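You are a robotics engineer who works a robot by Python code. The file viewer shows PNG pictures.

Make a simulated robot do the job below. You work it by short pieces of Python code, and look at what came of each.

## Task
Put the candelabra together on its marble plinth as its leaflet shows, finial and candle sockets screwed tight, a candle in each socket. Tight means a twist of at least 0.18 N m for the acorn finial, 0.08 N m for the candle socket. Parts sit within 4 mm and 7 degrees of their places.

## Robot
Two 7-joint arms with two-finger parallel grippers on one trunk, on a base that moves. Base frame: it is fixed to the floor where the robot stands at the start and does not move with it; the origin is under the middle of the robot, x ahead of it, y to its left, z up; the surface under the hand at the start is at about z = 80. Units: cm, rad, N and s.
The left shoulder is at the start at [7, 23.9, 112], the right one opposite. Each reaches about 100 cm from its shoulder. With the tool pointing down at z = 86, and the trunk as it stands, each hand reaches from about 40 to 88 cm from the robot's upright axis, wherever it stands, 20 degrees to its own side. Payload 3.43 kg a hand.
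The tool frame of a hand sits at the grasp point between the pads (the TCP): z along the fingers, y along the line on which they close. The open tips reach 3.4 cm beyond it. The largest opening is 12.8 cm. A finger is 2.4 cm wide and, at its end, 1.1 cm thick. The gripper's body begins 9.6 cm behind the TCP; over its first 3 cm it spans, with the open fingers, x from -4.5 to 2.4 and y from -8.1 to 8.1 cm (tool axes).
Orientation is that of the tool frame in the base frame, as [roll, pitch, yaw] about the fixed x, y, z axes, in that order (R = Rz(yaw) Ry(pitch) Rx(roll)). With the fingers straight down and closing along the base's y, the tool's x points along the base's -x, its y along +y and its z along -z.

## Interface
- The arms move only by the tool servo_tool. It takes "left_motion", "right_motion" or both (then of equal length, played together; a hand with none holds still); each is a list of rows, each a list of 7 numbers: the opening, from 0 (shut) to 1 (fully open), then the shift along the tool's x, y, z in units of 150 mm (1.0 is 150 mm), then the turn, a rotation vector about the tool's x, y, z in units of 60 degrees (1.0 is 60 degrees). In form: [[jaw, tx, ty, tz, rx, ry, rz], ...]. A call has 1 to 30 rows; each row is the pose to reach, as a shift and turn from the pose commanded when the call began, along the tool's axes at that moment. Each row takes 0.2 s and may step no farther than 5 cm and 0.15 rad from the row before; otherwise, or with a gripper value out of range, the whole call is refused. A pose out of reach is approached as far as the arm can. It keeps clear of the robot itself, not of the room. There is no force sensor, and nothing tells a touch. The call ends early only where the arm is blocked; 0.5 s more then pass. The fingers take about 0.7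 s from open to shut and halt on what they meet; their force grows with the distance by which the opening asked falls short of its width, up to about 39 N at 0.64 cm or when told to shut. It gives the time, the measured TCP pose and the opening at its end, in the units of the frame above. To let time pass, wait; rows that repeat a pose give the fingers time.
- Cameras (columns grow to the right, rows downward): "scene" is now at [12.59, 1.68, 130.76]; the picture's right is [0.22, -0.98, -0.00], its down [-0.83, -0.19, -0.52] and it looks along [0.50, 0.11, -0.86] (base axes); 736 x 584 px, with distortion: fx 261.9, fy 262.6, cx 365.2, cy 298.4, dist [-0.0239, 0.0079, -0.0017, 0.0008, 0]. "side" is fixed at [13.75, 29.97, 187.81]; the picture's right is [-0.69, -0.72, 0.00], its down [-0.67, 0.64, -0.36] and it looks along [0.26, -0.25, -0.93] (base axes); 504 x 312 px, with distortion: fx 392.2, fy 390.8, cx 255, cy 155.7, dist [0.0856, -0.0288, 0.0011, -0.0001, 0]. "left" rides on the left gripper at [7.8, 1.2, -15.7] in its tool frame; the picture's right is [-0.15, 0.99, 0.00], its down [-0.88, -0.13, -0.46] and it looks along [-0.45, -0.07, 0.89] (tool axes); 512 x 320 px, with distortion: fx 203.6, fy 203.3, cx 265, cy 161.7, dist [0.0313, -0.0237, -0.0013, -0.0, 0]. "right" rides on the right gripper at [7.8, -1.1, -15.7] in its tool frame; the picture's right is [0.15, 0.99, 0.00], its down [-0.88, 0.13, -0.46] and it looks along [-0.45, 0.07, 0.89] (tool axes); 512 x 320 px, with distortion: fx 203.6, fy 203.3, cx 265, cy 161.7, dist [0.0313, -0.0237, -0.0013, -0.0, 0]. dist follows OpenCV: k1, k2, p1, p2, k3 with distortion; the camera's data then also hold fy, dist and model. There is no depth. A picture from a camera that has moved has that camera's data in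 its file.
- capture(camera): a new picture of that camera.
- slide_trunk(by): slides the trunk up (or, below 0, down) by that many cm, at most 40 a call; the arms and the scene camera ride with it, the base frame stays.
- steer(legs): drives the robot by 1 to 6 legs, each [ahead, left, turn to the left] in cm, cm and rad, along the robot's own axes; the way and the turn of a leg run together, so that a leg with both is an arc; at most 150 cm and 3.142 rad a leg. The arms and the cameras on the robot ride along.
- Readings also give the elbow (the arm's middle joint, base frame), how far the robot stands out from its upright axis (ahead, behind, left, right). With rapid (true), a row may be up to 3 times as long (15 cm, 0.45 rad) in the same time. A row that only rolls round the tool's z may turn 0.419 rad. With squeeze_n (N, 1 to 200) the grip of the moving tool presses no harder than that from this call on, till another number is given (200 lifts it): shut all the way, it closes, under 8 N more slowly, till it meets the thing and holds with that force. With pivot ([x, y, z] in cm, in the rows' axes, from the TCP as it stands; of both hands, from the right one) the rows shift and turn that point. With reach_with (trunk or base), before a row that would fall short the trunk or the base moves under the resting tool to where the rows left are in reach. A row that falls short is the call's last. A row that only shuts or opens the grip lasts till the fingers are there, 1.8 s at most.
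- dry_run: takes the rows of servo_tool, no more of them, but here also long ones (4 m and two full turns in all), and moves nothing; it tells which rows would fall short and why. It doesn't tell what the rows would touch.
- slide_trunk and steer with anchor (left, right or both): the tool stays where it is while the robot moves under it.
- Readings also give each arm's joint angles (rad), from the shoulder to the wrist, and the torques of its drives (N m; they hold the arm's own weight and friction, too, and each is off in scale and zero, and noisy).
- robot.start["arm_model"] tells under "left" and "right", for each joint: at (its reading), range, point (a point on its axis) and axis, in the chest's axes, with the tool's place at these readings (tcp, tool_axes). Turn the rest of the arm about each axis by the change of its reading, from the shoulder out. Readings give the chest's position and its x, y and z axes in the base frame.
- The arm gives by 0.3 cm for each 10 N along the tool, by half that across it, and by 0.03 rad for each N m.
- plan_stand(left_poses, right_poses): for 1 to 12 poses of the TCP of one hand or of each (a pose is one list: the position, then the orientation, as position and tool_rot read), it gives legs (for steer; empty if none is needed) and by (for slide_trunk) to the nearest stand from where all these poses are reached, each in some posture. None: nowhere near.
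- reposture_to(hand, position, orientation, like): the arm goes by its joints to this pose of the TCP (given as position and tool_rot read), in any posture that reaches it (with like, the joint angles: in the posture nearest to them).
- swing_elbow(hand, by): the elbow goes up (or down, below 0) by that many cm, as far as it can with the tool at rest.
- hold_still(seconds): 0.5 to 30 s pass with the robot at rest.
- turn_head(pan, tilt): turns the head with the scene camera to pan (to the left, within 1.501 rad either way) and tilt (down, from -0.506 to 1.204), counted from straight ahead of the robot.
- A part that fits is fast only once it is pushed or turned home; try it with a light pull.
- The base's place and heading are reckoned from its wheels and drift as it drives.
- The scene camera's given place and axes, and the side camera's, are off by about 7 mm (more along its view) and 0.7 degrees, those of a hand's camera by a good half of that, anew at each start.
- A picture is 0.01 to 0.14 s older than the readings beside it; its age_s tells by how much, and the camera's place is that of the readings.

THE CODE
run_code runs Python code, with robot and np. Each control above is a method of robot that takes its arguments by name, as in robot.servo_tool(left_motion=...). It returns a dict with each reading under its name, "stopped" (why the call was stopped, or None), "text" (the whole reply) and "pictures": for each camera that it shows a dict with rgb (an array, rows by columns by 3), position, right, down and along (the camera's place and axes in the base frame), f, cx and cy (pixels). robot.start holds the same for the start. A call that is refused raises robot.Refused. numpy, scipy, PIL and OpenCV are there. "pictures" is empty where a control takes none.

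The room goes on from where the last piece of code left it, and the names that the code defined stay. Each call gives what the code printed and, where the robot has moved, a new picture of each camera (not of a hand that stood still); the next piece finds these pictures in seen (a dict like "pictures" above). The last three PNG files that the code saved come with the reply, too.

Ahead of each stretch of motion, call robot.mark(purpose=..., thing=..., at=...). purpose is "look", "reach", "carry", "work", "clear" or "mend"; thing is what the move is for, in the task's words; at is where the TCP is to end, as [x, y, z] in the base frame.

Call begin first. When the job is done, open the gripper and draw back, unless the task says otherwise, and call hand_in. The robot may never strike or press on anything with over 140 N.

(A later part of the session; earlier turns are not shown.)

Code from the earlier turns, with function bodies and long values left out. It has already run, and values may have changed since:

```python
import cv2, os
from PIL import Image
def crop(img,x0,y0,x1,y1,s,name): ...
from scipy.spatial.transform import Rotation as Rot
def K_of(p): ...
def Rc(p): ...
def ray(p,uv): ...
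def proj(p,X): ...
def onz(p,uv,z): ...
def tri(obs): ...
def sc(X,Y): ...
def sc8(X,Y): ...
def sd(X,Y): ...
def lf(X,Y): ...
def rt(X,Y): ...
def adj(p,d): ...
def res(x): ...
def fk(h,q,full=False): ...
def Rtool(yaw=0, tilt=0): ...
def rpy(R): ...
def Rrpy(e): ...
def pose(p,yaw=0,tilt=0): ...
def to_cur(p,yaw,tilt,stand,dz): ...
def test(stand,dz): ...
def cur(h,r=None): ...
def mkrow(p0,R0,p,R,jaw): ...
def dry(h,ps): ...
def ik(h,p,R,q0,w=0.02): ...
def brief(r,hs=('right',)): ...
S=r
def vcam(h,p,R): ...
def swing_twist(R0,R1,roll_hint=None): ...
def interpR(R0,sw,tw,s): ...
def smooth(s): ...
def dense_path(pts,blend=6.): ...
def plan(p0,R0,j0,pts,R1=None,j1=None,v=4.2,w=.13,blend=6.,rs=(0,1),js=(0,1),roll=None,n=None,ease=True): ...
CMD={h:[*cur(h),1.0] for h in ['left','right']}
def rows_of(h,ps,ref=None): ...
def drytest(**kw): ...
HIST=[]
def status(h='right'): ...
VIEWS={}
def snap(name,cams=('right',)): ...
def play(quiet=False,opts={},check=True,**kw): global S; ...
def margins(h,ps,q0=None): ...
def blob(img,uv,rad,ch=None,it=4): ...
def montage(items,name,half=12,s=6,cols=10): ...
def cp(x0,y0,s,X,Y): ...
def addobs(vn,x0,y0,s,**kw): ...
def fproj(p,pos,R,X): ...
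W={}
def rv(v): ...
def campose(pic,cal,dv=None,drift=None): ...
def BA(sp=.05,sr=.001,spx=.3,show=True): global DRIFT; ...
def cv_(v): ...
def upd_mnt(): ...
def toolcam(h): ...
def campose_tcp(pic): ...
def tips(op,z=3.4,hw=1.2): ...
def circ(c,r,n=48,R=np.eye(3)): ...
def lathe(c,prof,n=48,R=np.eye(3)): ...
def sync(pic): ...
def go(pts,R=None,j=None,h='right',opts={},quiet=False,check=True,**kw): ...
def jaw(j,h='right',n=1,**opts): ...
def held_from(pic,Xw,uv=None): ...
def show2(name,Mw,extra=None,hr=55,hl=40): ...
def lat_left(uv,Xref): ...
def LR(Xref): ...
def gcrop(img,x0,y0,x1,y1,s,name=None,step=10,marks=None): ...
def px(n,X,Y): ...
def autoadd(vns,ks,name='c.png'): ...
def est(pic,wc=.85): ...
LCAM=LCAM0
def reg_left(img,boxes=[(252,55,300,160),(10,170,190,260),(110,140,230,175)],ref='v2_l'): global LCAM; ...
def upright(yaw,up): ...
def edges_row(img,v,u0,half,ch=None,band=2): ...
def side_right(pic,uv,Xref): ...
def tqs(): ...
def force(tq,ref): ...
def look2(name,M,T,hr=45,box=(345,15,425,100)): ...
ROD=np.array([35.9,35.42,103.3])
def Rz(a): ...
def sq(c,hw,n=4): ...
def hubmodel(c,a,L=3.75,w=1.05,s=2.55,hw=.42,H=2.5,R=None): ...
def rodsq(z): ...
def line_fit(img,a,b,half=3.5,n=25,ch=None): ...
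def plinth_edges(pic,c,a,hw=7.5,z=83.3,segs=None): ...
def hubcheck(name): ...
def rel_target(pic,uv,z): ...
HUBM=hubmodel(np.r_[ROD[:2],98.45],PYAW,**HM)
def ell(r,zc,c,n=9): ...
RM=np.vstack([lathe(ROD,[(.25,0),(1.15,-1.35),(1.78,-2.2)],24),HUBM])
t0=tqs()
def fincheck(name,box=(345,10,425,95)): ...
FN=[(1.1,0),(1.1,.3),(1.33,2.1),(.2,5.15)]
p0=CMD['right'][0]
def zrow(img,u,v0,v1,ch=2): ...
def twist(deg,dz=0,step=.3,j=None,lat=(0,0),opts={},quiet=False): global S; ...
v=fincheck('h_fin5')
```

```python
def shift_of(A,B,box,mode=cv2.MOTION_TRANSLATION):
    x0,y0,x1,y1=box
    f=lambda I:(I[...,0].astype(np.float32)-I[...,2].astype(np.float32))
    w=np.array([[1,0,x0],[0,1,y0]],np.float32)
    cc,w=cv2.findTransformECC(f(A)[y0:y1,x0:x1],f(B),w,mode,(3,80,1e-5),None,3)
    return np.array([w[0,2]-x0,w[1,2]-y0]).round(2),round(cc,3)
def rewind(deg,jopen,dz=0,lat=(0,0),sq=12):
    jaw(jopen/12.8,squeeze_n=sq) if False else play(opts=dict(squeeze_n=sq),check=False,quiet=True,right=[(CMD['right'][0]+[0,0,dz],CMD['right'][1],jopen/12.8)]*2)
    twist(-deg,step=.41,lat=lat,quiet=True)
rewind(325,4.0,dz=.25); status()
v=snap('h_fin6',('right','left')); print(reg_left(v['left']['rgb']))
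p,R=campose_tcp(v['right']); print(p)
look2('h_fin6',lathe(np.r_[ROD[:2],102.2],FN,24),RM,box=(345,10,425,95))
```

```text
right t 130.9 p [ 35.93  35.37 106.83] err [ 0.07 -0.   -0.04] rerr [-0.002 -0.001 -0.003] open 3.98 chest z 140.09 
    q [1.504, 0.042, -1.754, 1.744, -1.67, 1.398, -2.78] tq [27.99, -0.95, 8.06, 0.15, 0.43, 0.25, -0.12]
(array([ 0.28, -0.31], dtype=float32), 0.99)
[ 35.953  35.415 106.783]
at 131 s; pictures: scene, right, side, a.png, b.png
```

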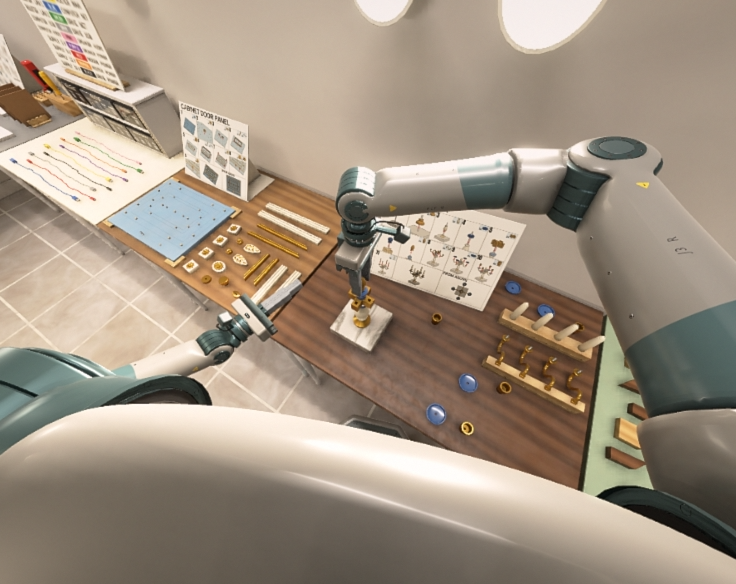

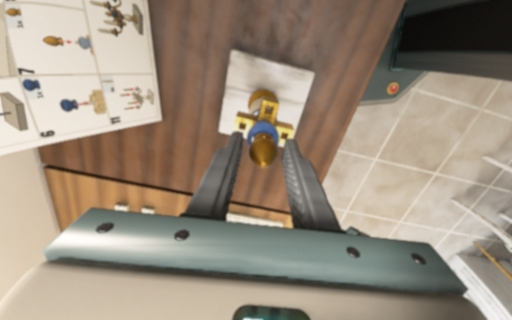

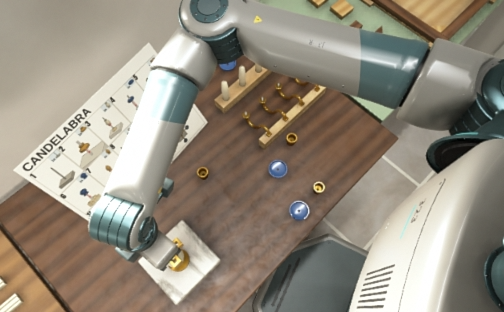

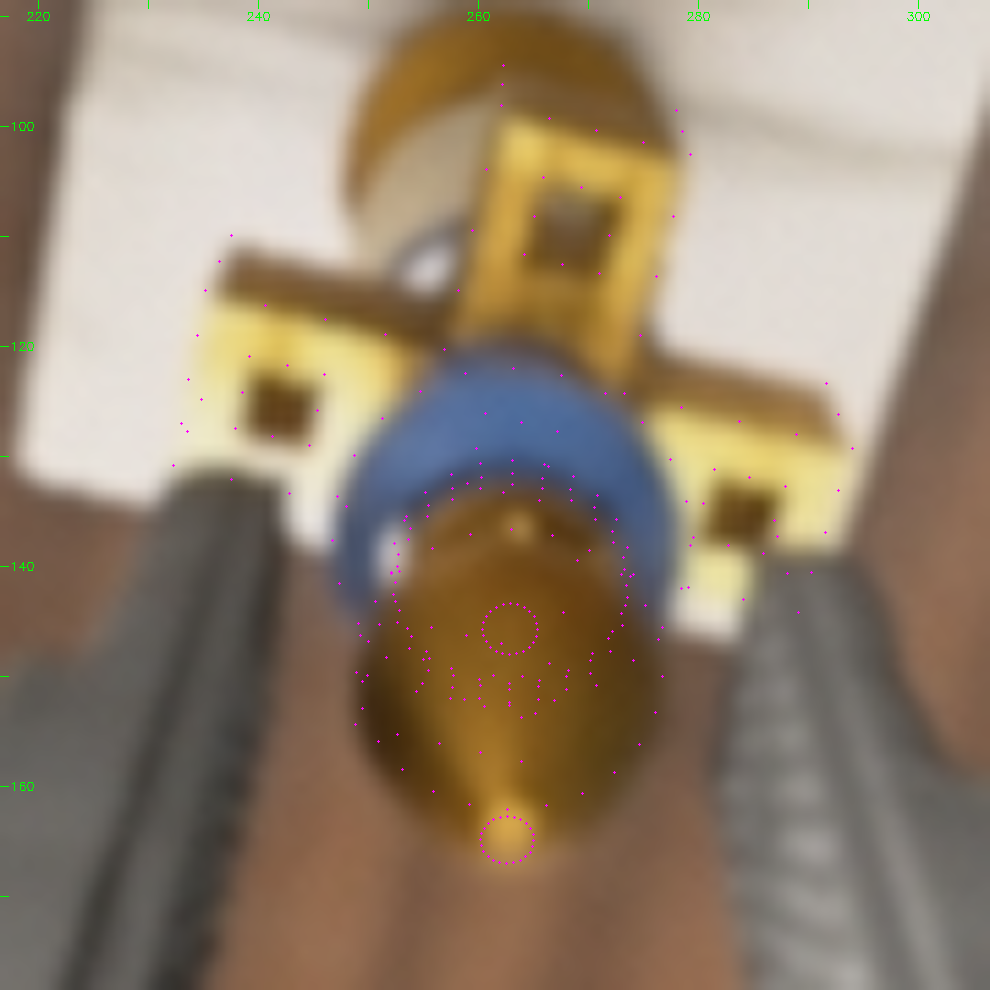

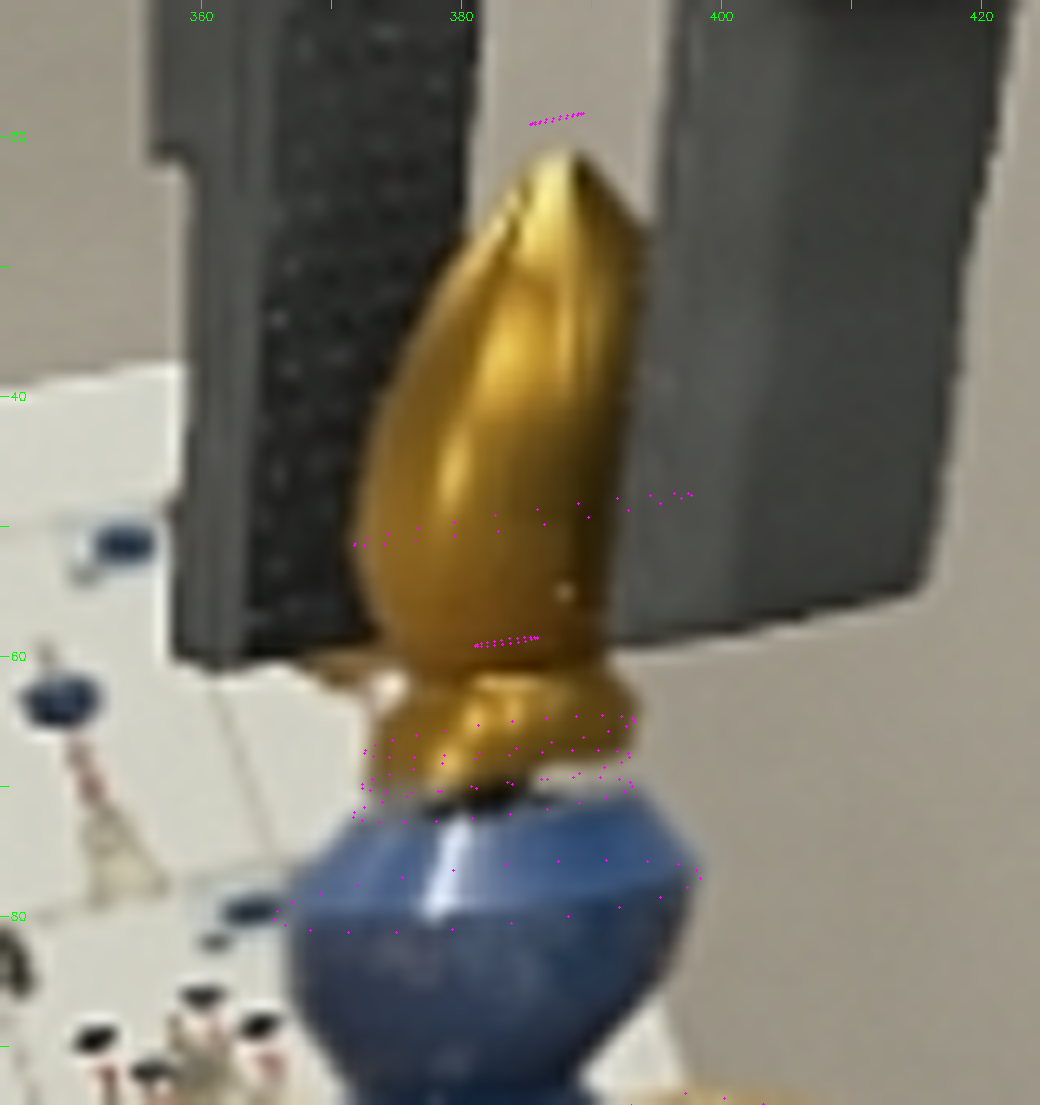

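```python
jaw(0,squeeze_n=12)
def tz():
    e=Rot.from_matrix(cur('right')[1]@CMD['right'][1].T).as_rotvec(); return S['right_joint torques'][6],round(float(e[2]),4)
twist(165,dz=-.12,step=.4); print(tz())
v=snap('h_fin7',('left',)); print(reg_left(v['left']['rgb']),zrow(v['left']['rgb'],389,64,72))
print(shift_of(VIEWS['h_fin5_l']['rgb'],v['left']['rgb'],(374,60,395,70)),shift_of(VIEWS['h_fin5_l']['rgb'],v['left']['rgb'],(345,92,412,130)))
gcrop(v['left']['rgb'],365,50,405,85,24,'a.png')
```

```text
right t 132.3 p [ 35.92  35.29 106.87] err [ 0.06 -0.08 -0.  ] rerr [ 0.    -0.003 -0.002] open 2.72 chest z 140.09 
    q [1.504, 0.04, -1.754, 1.745, -1.672, 1.4, -2.78] tq [28.89, 0.38, 7.81, -0.16, 0.0, 0.24, -0.09]
right t 134.5 p [ 35.96  35.42 106.74] err [ 0.1   0.05 -0.01] rerr [ 0.002  0.004 -0.003] open 2.72 chest z 140.04 
    q [1.391, 0.056, -1.625, 1.74, -1.756, 1.531, 0.075] tq [28.5, 1.94, 7.56, -0.86, -0.72, 1.02, -0.08]
(-0.08, -0.0032)
(array([ 0.25, -0.18], dtype=float32), 0.992) (np.float64(68.68), 102.15)
(array([-0.54,  0.25], dtype=float32), 0.988) (array([-0.09,  0.11], dtype=float32), 0.999)
at 134 s; pictures: scene, right, side, a.png
```

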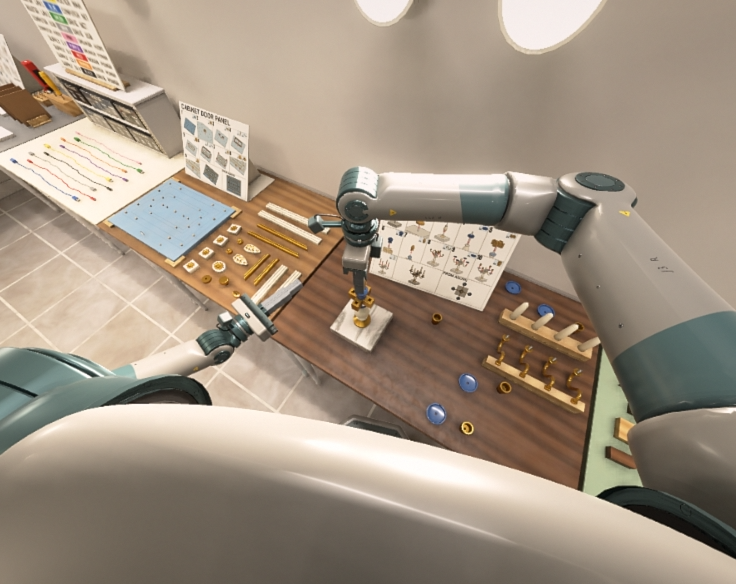

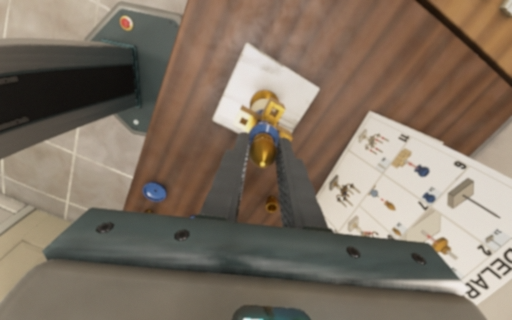

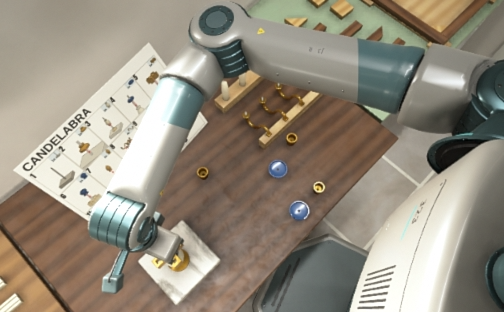

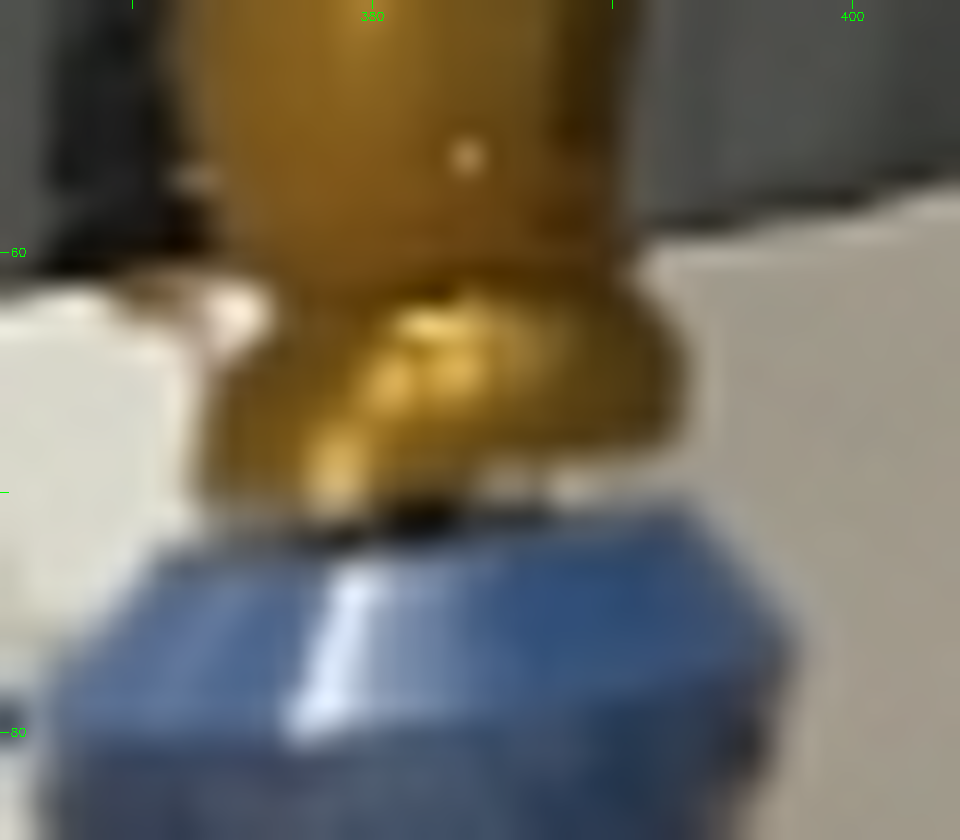

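```python
def fin_state(name):
    v=snap(name,('left',)); reg_left(v['left']['rgb'])
    print(name,'tz',tz(),'z',zrow(v['left']['rgb'],389,64,72),'fin',shift_of(VIEWS['h_fin5_l']['rgb'],v['left']['rgb'],(374,60,395,70))[0],'hub',shift_of(VIEWS['h_fin5_l']['rgb'],v['left']['rgb'],(345,92,412,130))[0],'F',force(tqs(),t0))
    return v
twist(160,dz=-.04,step=.4,quiet=True); v=fin_state('f8')
if tz()[0]<.08:
    rewind(325,4.0,dz=.1); jaw(0,squeeze_n=12)
    twist(165,dz=-.1,step=.4,quiet=True); v=fin_state('f9')
    if tz()[0]<.08:
        twist(160,dz=-.04,step=.4,quiet=True); v=fin_state('f10')
status()
gcrop(v['left']['rgb'],365,50,405,85,24,'a.png')
```

```text
f8 tz (-0.02, 0.0003) z (np.float64(69.19), 102.07) fin [0.17 0.36] hub [ 0.11 -0.15] F [2.8 1.2 1.3]
right t 142.4 p [ 35.84  35.36 106.78] err [-0.02 -0.01 -0.03] rerr [ 0.003 -0.003 -0.004] open 2.71 chest z 140.12 
    q [1.504, 0.042, -1.754, 1.747, -1.674, 1.395, -2.775] tq [27.98, -0.68, 7.7, -0.79, 0.16, 0.49, 0.0]
f9 tz (-0.03, -0.0072) z (np.float64(69.06), 102.09) fin [-0.24  0.65] hub [ 0.23 -0.25] F [-2.9  2.5 -0.9]
f10 tz (-0.01, -0.0027) z (np.float64(70.98), 101.87) fin [-0.13  1.17] hub [ 0.05 -0.09] F [-0.4  2.5  0.5]
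right t 146.7 p [ 35.89  35.4  106.77] err [0.03 0.03 0.1 ] rerr [ 0.009 -0.004 -0.003] open 2.71 chest z 140.23 
    q [1.203, 0.049, -1.415, 1.749, -1.92, 1.752, 2.812] tq [27.4, -1.97, 7.75, 2.43, -0.03, 1.07, -0.01]
at 147 s; pictures: scene, right, side, a.png
```

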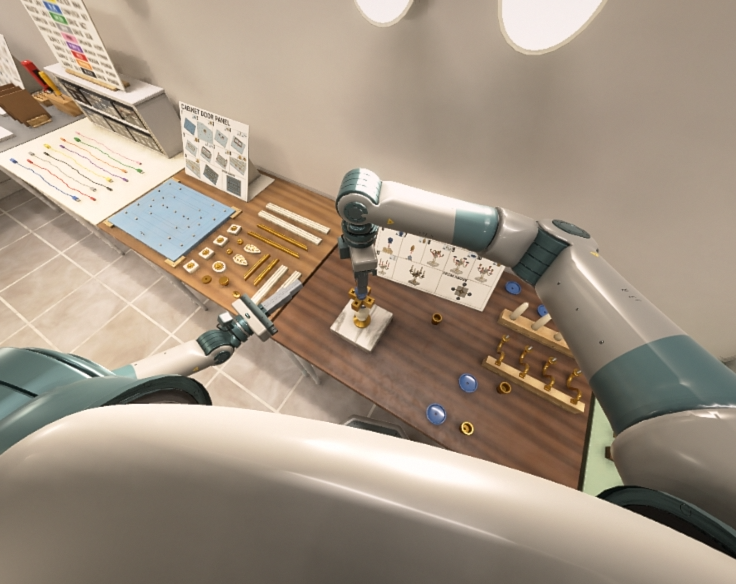

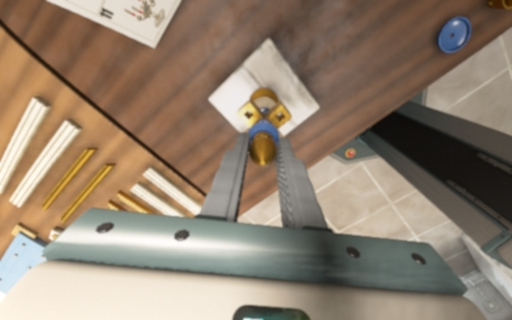

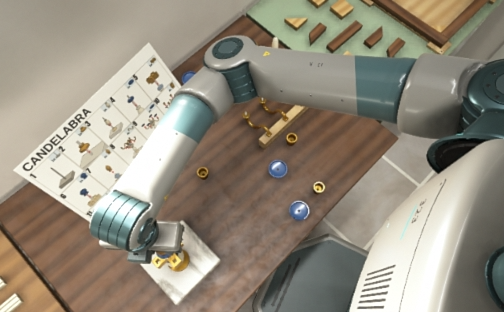

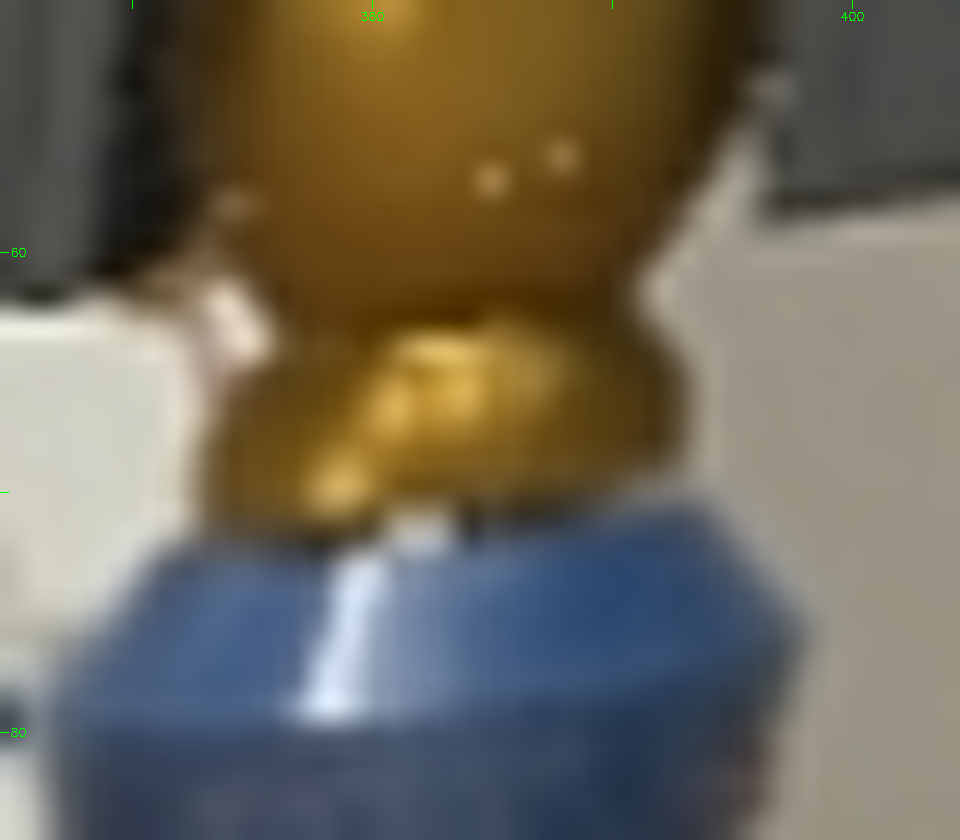

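```python
rewind(325,4.0,dz=.1); jaw(0,squeeze_n=12); print('rest',tz())
for i,dg in enumerate([110,110,105]):
    twist(dg,dz=-.045,step=.4,quiet=True); v=fin_state('f1%d'%(i+1))
    if tz()[0]>.1: break
status()
gcrop(v['left']['rgb'],365,50,405,85,24,'a.png')
```

```text
right t 152.1 p [ 35.84  35.37 106.84] err [-0.02 -0.    0.07] rerr [-0.003 -0.    -0.005] open 2.73 chest z 140.21 
    q [1.508, 0.04, -1.761, 1.74, -1.665, 1.391, -2.779] tq [27.89, -0.12, 8.01, -1.09, 0.04, 0.46, -0.18]
rest (-0.18, -0.0048)
f11 tz (-0.03, -0.0042) z (np.float64(72.0), 101.76) fin [0.68 1.21] hub [-0.06 -0.08] F [-1.4 -0.3  5.5]
f12 tz (-0.05, -0.0073) z (np.float64(71.01), 101.87) fin [-1.25  2.19] hub [ 0.2  -0.14] F [-1.1  4.1  4.7]
f13 tz (-0.04, -0.0087) z (np.float64(72.0), 101.77) fin [-0.41  1.82] hub [-0.24  0.02] F [-0.6 -0.8  6.6]
right t 157.0 p [ 35.91  35.33 106.7 ] err [ 0.05 -0.04  0.06] rerr [ 0.004  0.001 -0.009] open 2.73 chest z 140.18 
    q [1.204, 0.047, -1.417, 1.742, -1.915, 1.751, 2.813] tq [25.2, -2.58, 6.52, 1.07, -0.31, 0.39, -0.04]
at 157 s; pictures: scene, left, side, a.png
```

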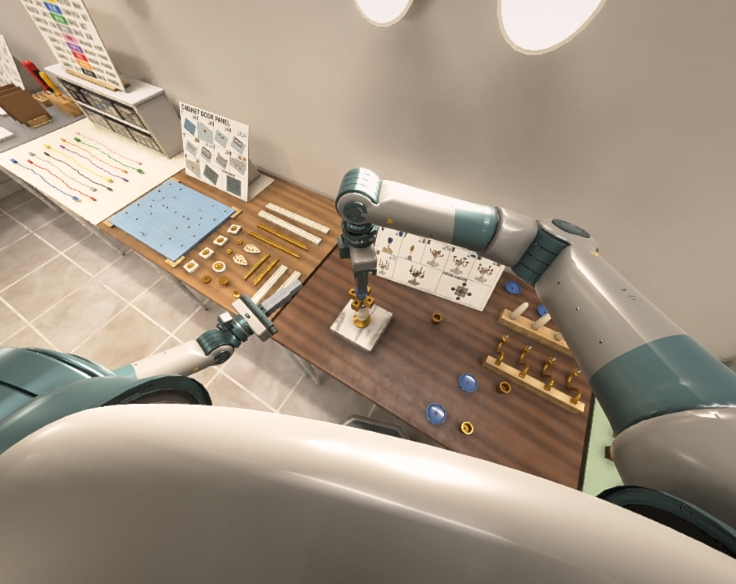

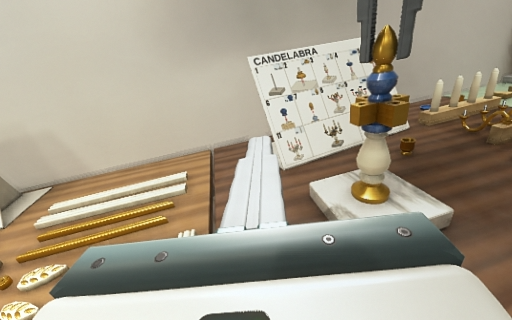

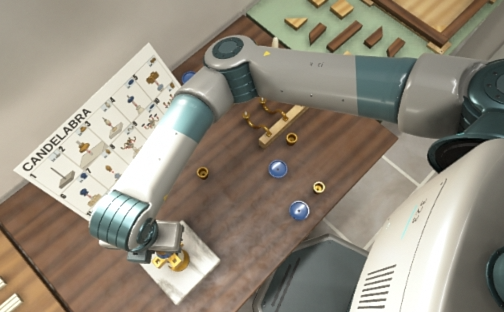

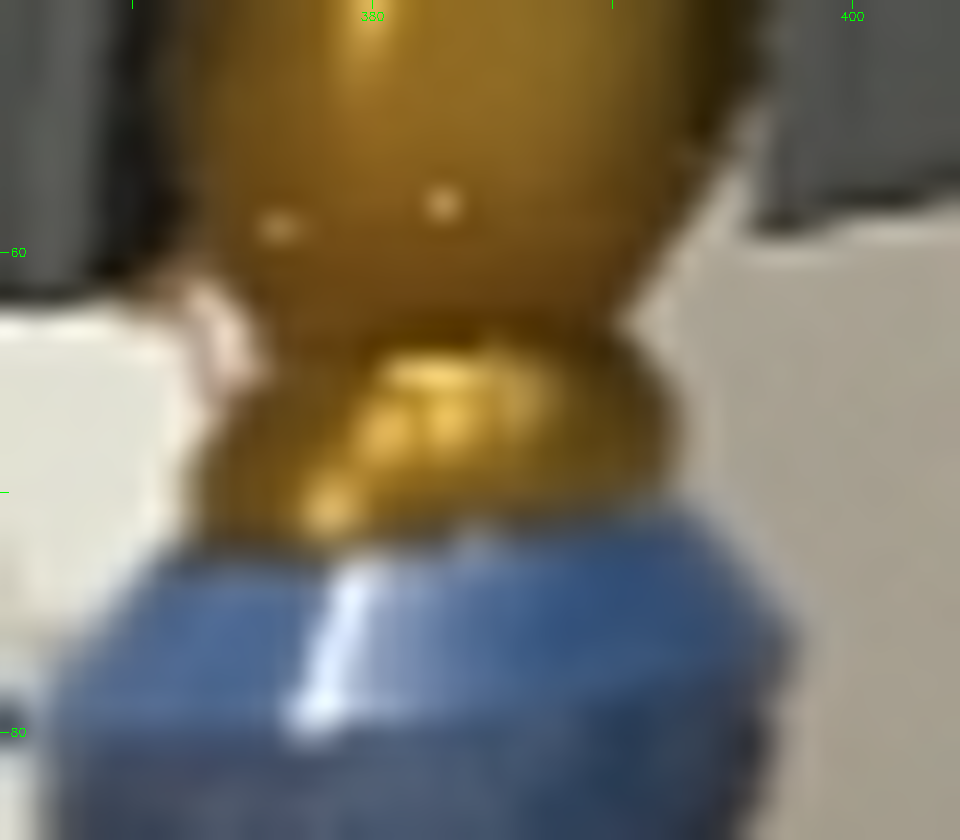

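```python
rewind(325,4.0,dz=.1); jaw(0,squeeze_n=12); print('rest',tz())
tot=0
for i,dg in enumerate([80,80,80,85]):
    twist(dg,dz=-.025,step=.35,quiet=True); tot+=dg; v=fin_state('f2%d'%(i+1))
    if tz()[0]>.08: break
status(); print(tot)
gcrop(v['left']['rgb'],365,50,405,85,24,'a.png')
```

```text
right t 162.7 p [ 35.82  35.44 106.81] err [-0.04  0.07  0.07] rerr [-0.     0.001 -0.003] open 2.69 chest z 140.18 
    q [1.506, 0.04, -1.758, 1.742, -1.669, 1.393, -2.78] tq [27.94, -0.67, 7.81, -0.47, 0.09, 0.36, -0.09]
rest (-0.09, -0.0028)
f21 tz (-0.06, -0.0046) z (np.float64(72.0), 101.76) fin [1.62 1.85] hub [0.26 0.  ] F [1.8 1.1 2.4]
f22 tz (-0.09, -0.0065) z (np.float64(71.55), 101.81) fin [-0.43  1.85] hub [-0.05 -0.09] F [ 3.1 -1.6  5.4]
f23 tz (0.18, 0.0048) z (np.float64(71.95), 101.76) fin [0.86 2.53] hub [ 0.13 -0.04] F [-0.1 -0.2  4.7]
right t 167.0 p [ 35.75  35.36 106.69] err [-0.11 -0.01  0.03] rerr [-0.003 -0.002  0.005] open 2.71 chest z 140.2 
    q [1.326, 0.054, -1.555, 1.742, -1.81, 1.614, 1.365] tq [25.9, -0.88, 7.66, 0.99, 0.13, 0.37, 0.18]
240
at 167 s; pictures: scene, right, side, a.png
```

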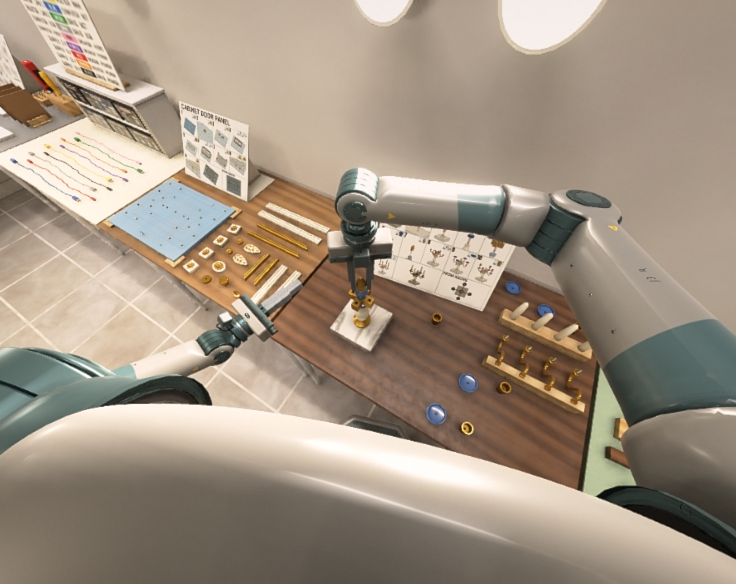

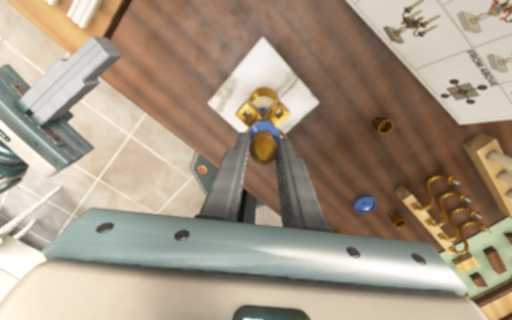

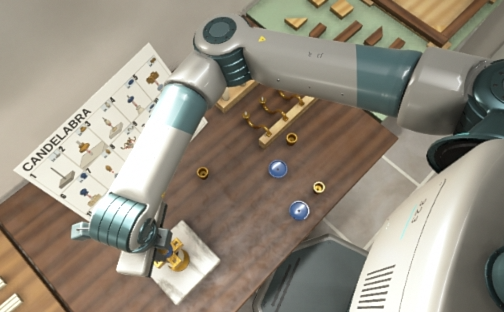

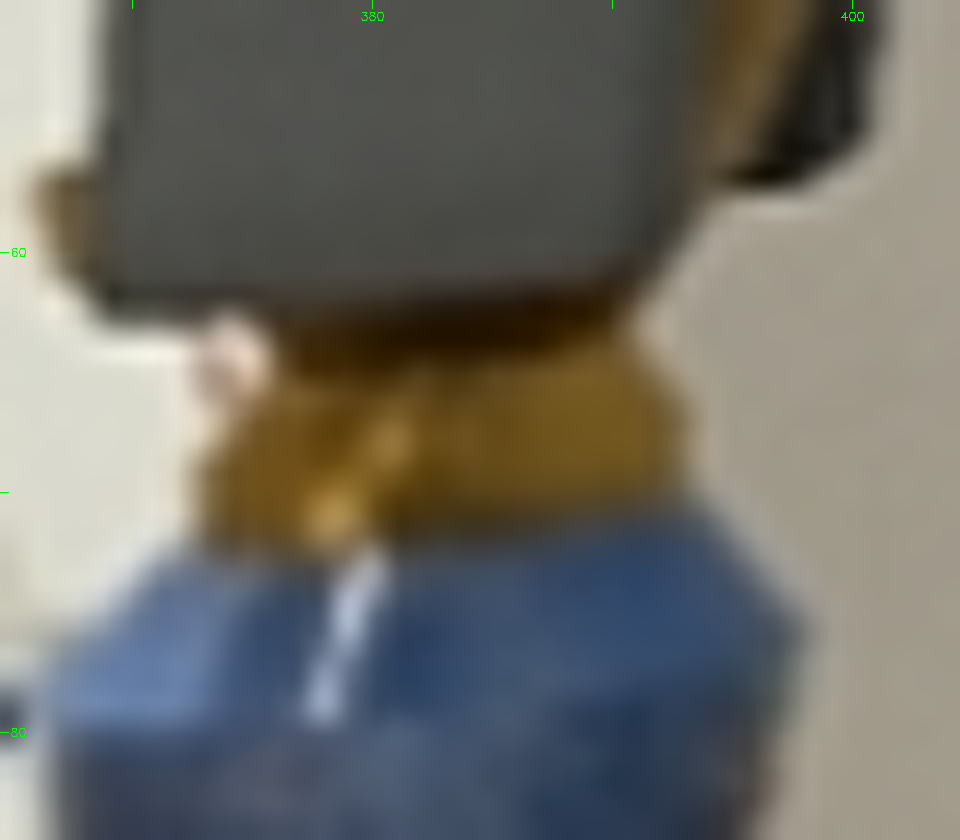

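```python
twist(20,step=.12,opts=dict(squeeze_n=16),quiet=True); v=fin_state('f25'); status()
gcrop(v['left']['rgb'],300,10,460,220,5,'a.png',marks=proj(LCAM,HUBM))
```

```text
f25 tz (0.14, 0.0028) z (np.float64(71.97), 101.77) fin [1.58 2.44] hub [-0.03  0.13] F [-1.8  1.8  5.4]
right t 168.1 p [ 35.8   35.4  106.67] err [-0.06  0.03  0.01] rerr [0.001 0.001 0.003] open 2.67 chest z 140.2 
    q [1.3, 0.058, -1.527, 1.744, -1.831, 1.637, 1.705] tq [26.01, 0.64, 6.8, 0.84, -0.08, 0.99, 0.14]
at 168 s; pictures: scene, right, side, a.png
```

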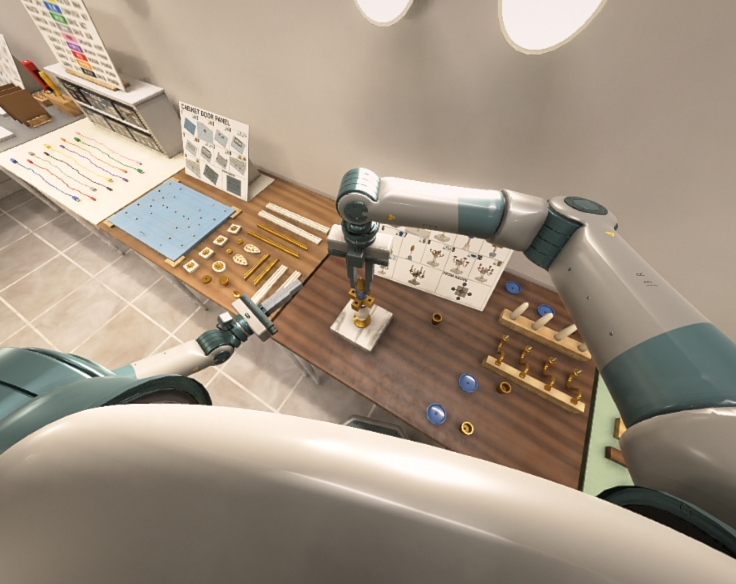

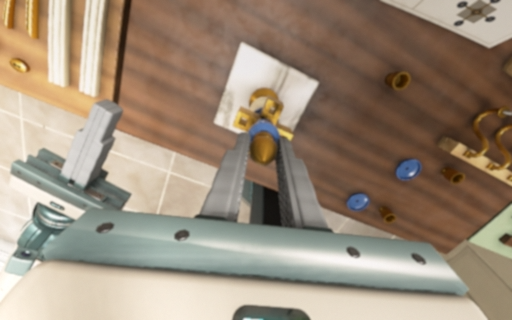

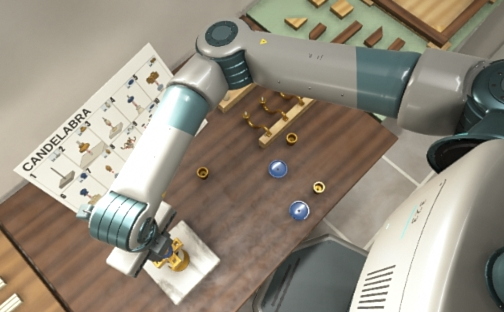

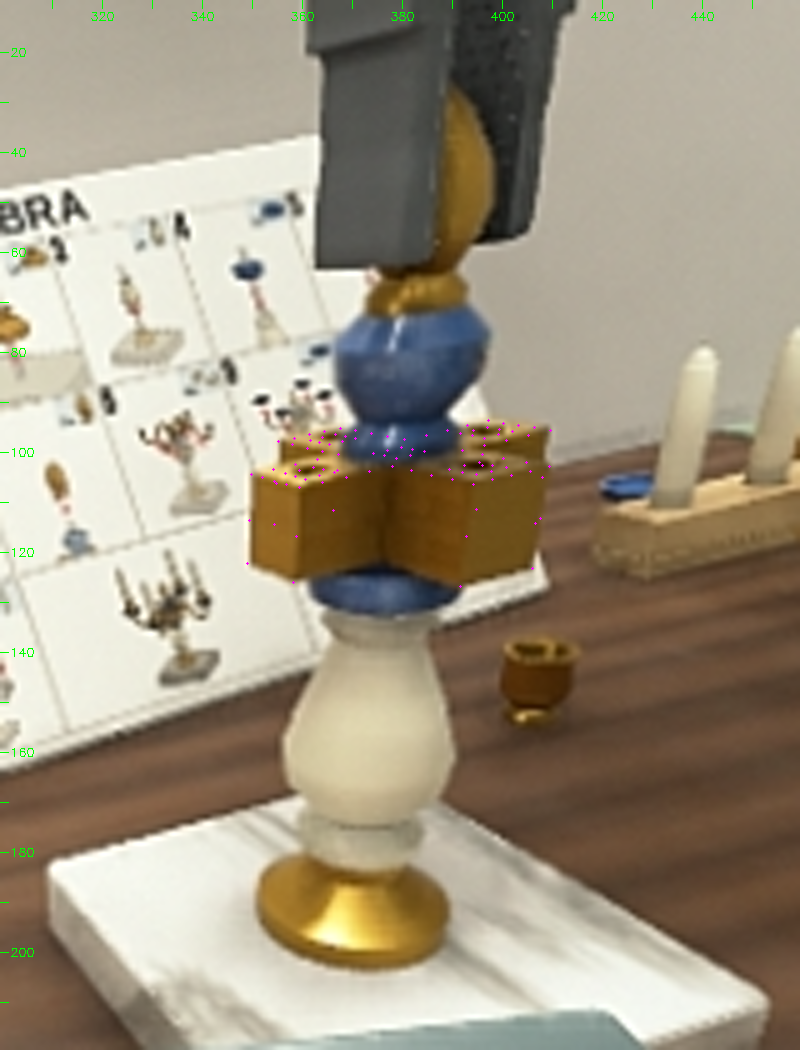

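```python
twist(25,step=.1,opts=dict(squeeze_n=25),quiet=True); v=fin_state('f26'); status()
print(shift_of(VIEWS['h_fin5_l']['rgb'],v['left']['rgb'],(420,185,460,225)))
gcrop(v['left']['rgb'],300,10,460,220,5,'a.png',marks=proj(LCAM,HUBM))
```

```text
f26 tz (0.32, 0.0062) z (np.float64(71.6), 101.8) fin [1.54 2.  ] hub [ 0.23 -0.01] F [0.2 0.2 2.3]
right t 169.7 p [ 35.91  35.42 106.72] err [0.05 0.05 0.06] rerr [-0.005 -0.002  0.006] open 2.67 chest z 140.2 
    q [1.271, 0.052, -1.491, 1.74, -1.857, 1.681, 2.126] tq [27.06, -1.77, 8.19, 0.78, 0.27, 0.44, 0.32]
(array([0.17, 0.13], dtype=float32), 0.998)
at 170 s; pictures: scene, right, side, a.png
```

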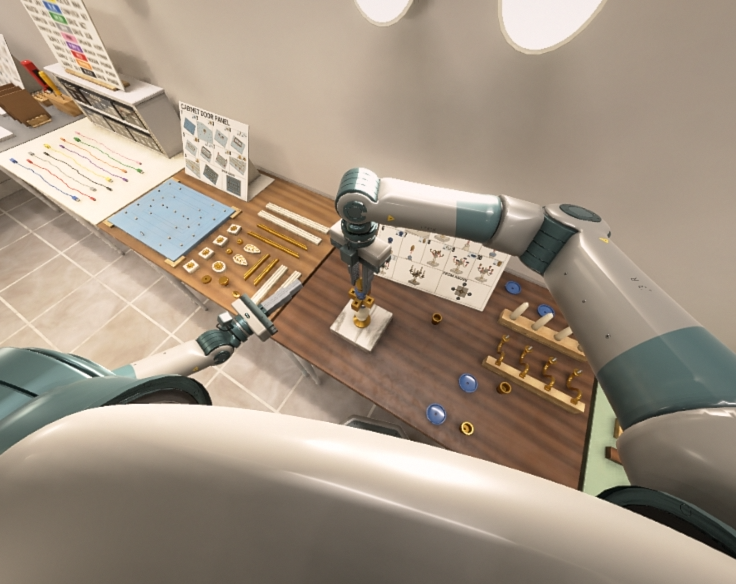

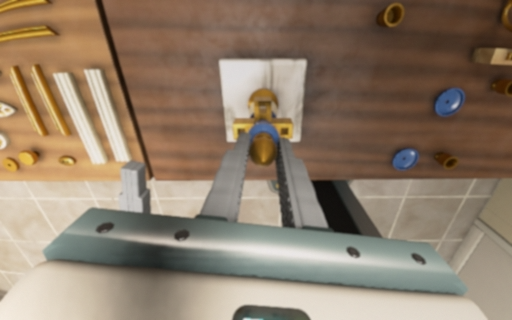

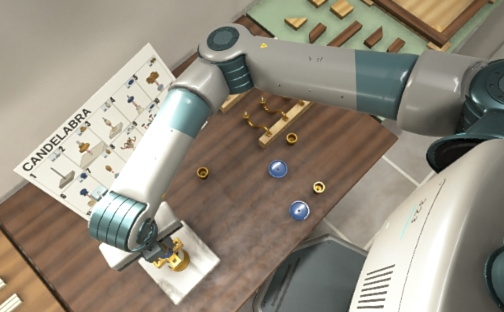

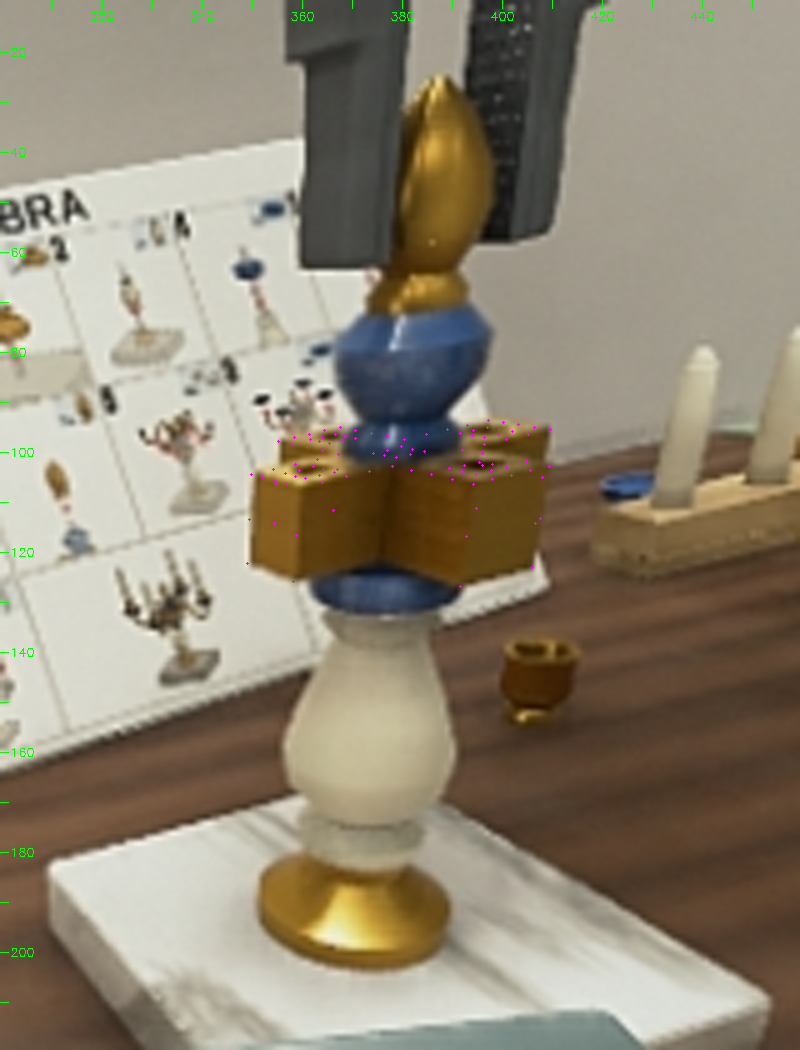

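```python
p0=CMD['right'][0]
robot.mark(purpose='clear',thing='acorn finial',at=list(map(float,p0+[0,0,5])))
jaw(4.6/12.8,squeeze_n=20)
upd_mnt(); BA(show=['stud1','stud2','stud3','stud4','rackA_fl'])
AH=1.7
def armpts(c,prof,yaw=AH): return np.array(c)+np.array([[r,0,z] for r,z in prof])@Rz(yaw).T
grid=[(r,z) for r in np.arange(-9,1.1,1) for z in np.arange(-5,3.1,1)]
G=armpts(W['stud1'],grid)
def rect(vn,c,yaw=AH,r0=-10,r1=2,z0=-6,z1=3.5,s=70,name=None,q=None,img=None):
    "picture resampled on the upright plane through c"
    q=q or cv_(vn); img=VIEWS[vn]['rgb'] if img is None else img
    rr,zz=np.meshgrid(np.arange(r0,r1,1/s),np.arange(z1,z0,-1/s))
    X=np.array(c)+np.c_[rr.ravel(),0*rr.ravel(),zz.ravel()]@Rz(yaw).T
    uv=fproj(q,q['position'],Rc(q),X).astype(np.float32)
    out=cv2.remap(img,uv[:,0].reshape(rr.shape),uv[:,1].reshape(rr.shape),cv2.INTER_CUBIC).copy()
    for r in range(int(np.ceil(r0)),int(r1)+1):
        for z in range(int(np.ceil(z0)),int(z1)+1): cv2.circle(out,(int((r-r0)*s),int((z1-z)*s)),2 if r and z else 3,(0,255,0) if r and z else (255,0,255),-1)
    if name: Image.fromarray(out).save(name)
    return out
A=[rect(v_,W['stud1'],s=60) for v_ in ['s0_l','v0_l','a_vase_l']]+[rect('s0_s',W['stud4'],s=60)]
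Image.fromarray(np.vstack([np.hstack(A[:2]),np.hstack(A[2:])])).save('a.png')
```

```text
right t 170.3 p [ 35.98  35.49 106.78] err [0.12 0.12 0.12] rerr [-0.003  0.002 -0.003] open 4.55 chest z 140.12 
    q [1.271, 0.052, -1.489, 1.737, -1.857, 1.681, 2.133] tq [26.26, -3.44, 7.99, 1.61, 0.42, 0.3, 0.01]
left [  7.626   1.044 -15.68 ] [0.059 0.17  0.044] 51
right [  7.722  -1.151 -15.639] [0.075 0.097 0.087] 45
scene [ 0.396 -0.223 -0.15 ] [-0.007 -0.002  0.008] +- [0.116 0.123 0.114] [0.002 0.002 0.002]
side [-0.283 -0.193  0.259] [ 0.     0.005 -0.002] +- [0.224 0.219 0.143] [0.002 0.002 0.002]
left [ 0.484 -0.3    0.097] [-0.006 -0.005  0.003] +- [0.06  0.064 0.091] [0.001 0.001 0.002]
right [ 0.286 -0.247  0.185] [-0.005 -0.001  0.006] +- [0.072 0.093 0.095] [0.001 0.001 0.001]
stud1 [54.59 -5.48 85.12] [0.08 0.08 0.12]
stud2 [ 54.77 -12.46  85.07] [0.08 0.09 0.12]
stud3 [ 55.   -19.41  85.08] [0.09 0.1  0.13]
stud4 [ 55.21 -26.35  85.16] [0.12 0.12 0.2 ]
rackA_fl [46.2  -2.76 84.18] [0.07 0.08 0.12]
drift [-0.053 -0.018  0.003] cost 233.85724132006035 dof 281
  resid finial s0_s [ 0.1 -1.9]
at 170 s; pictures: scene, right, side, a.png
```

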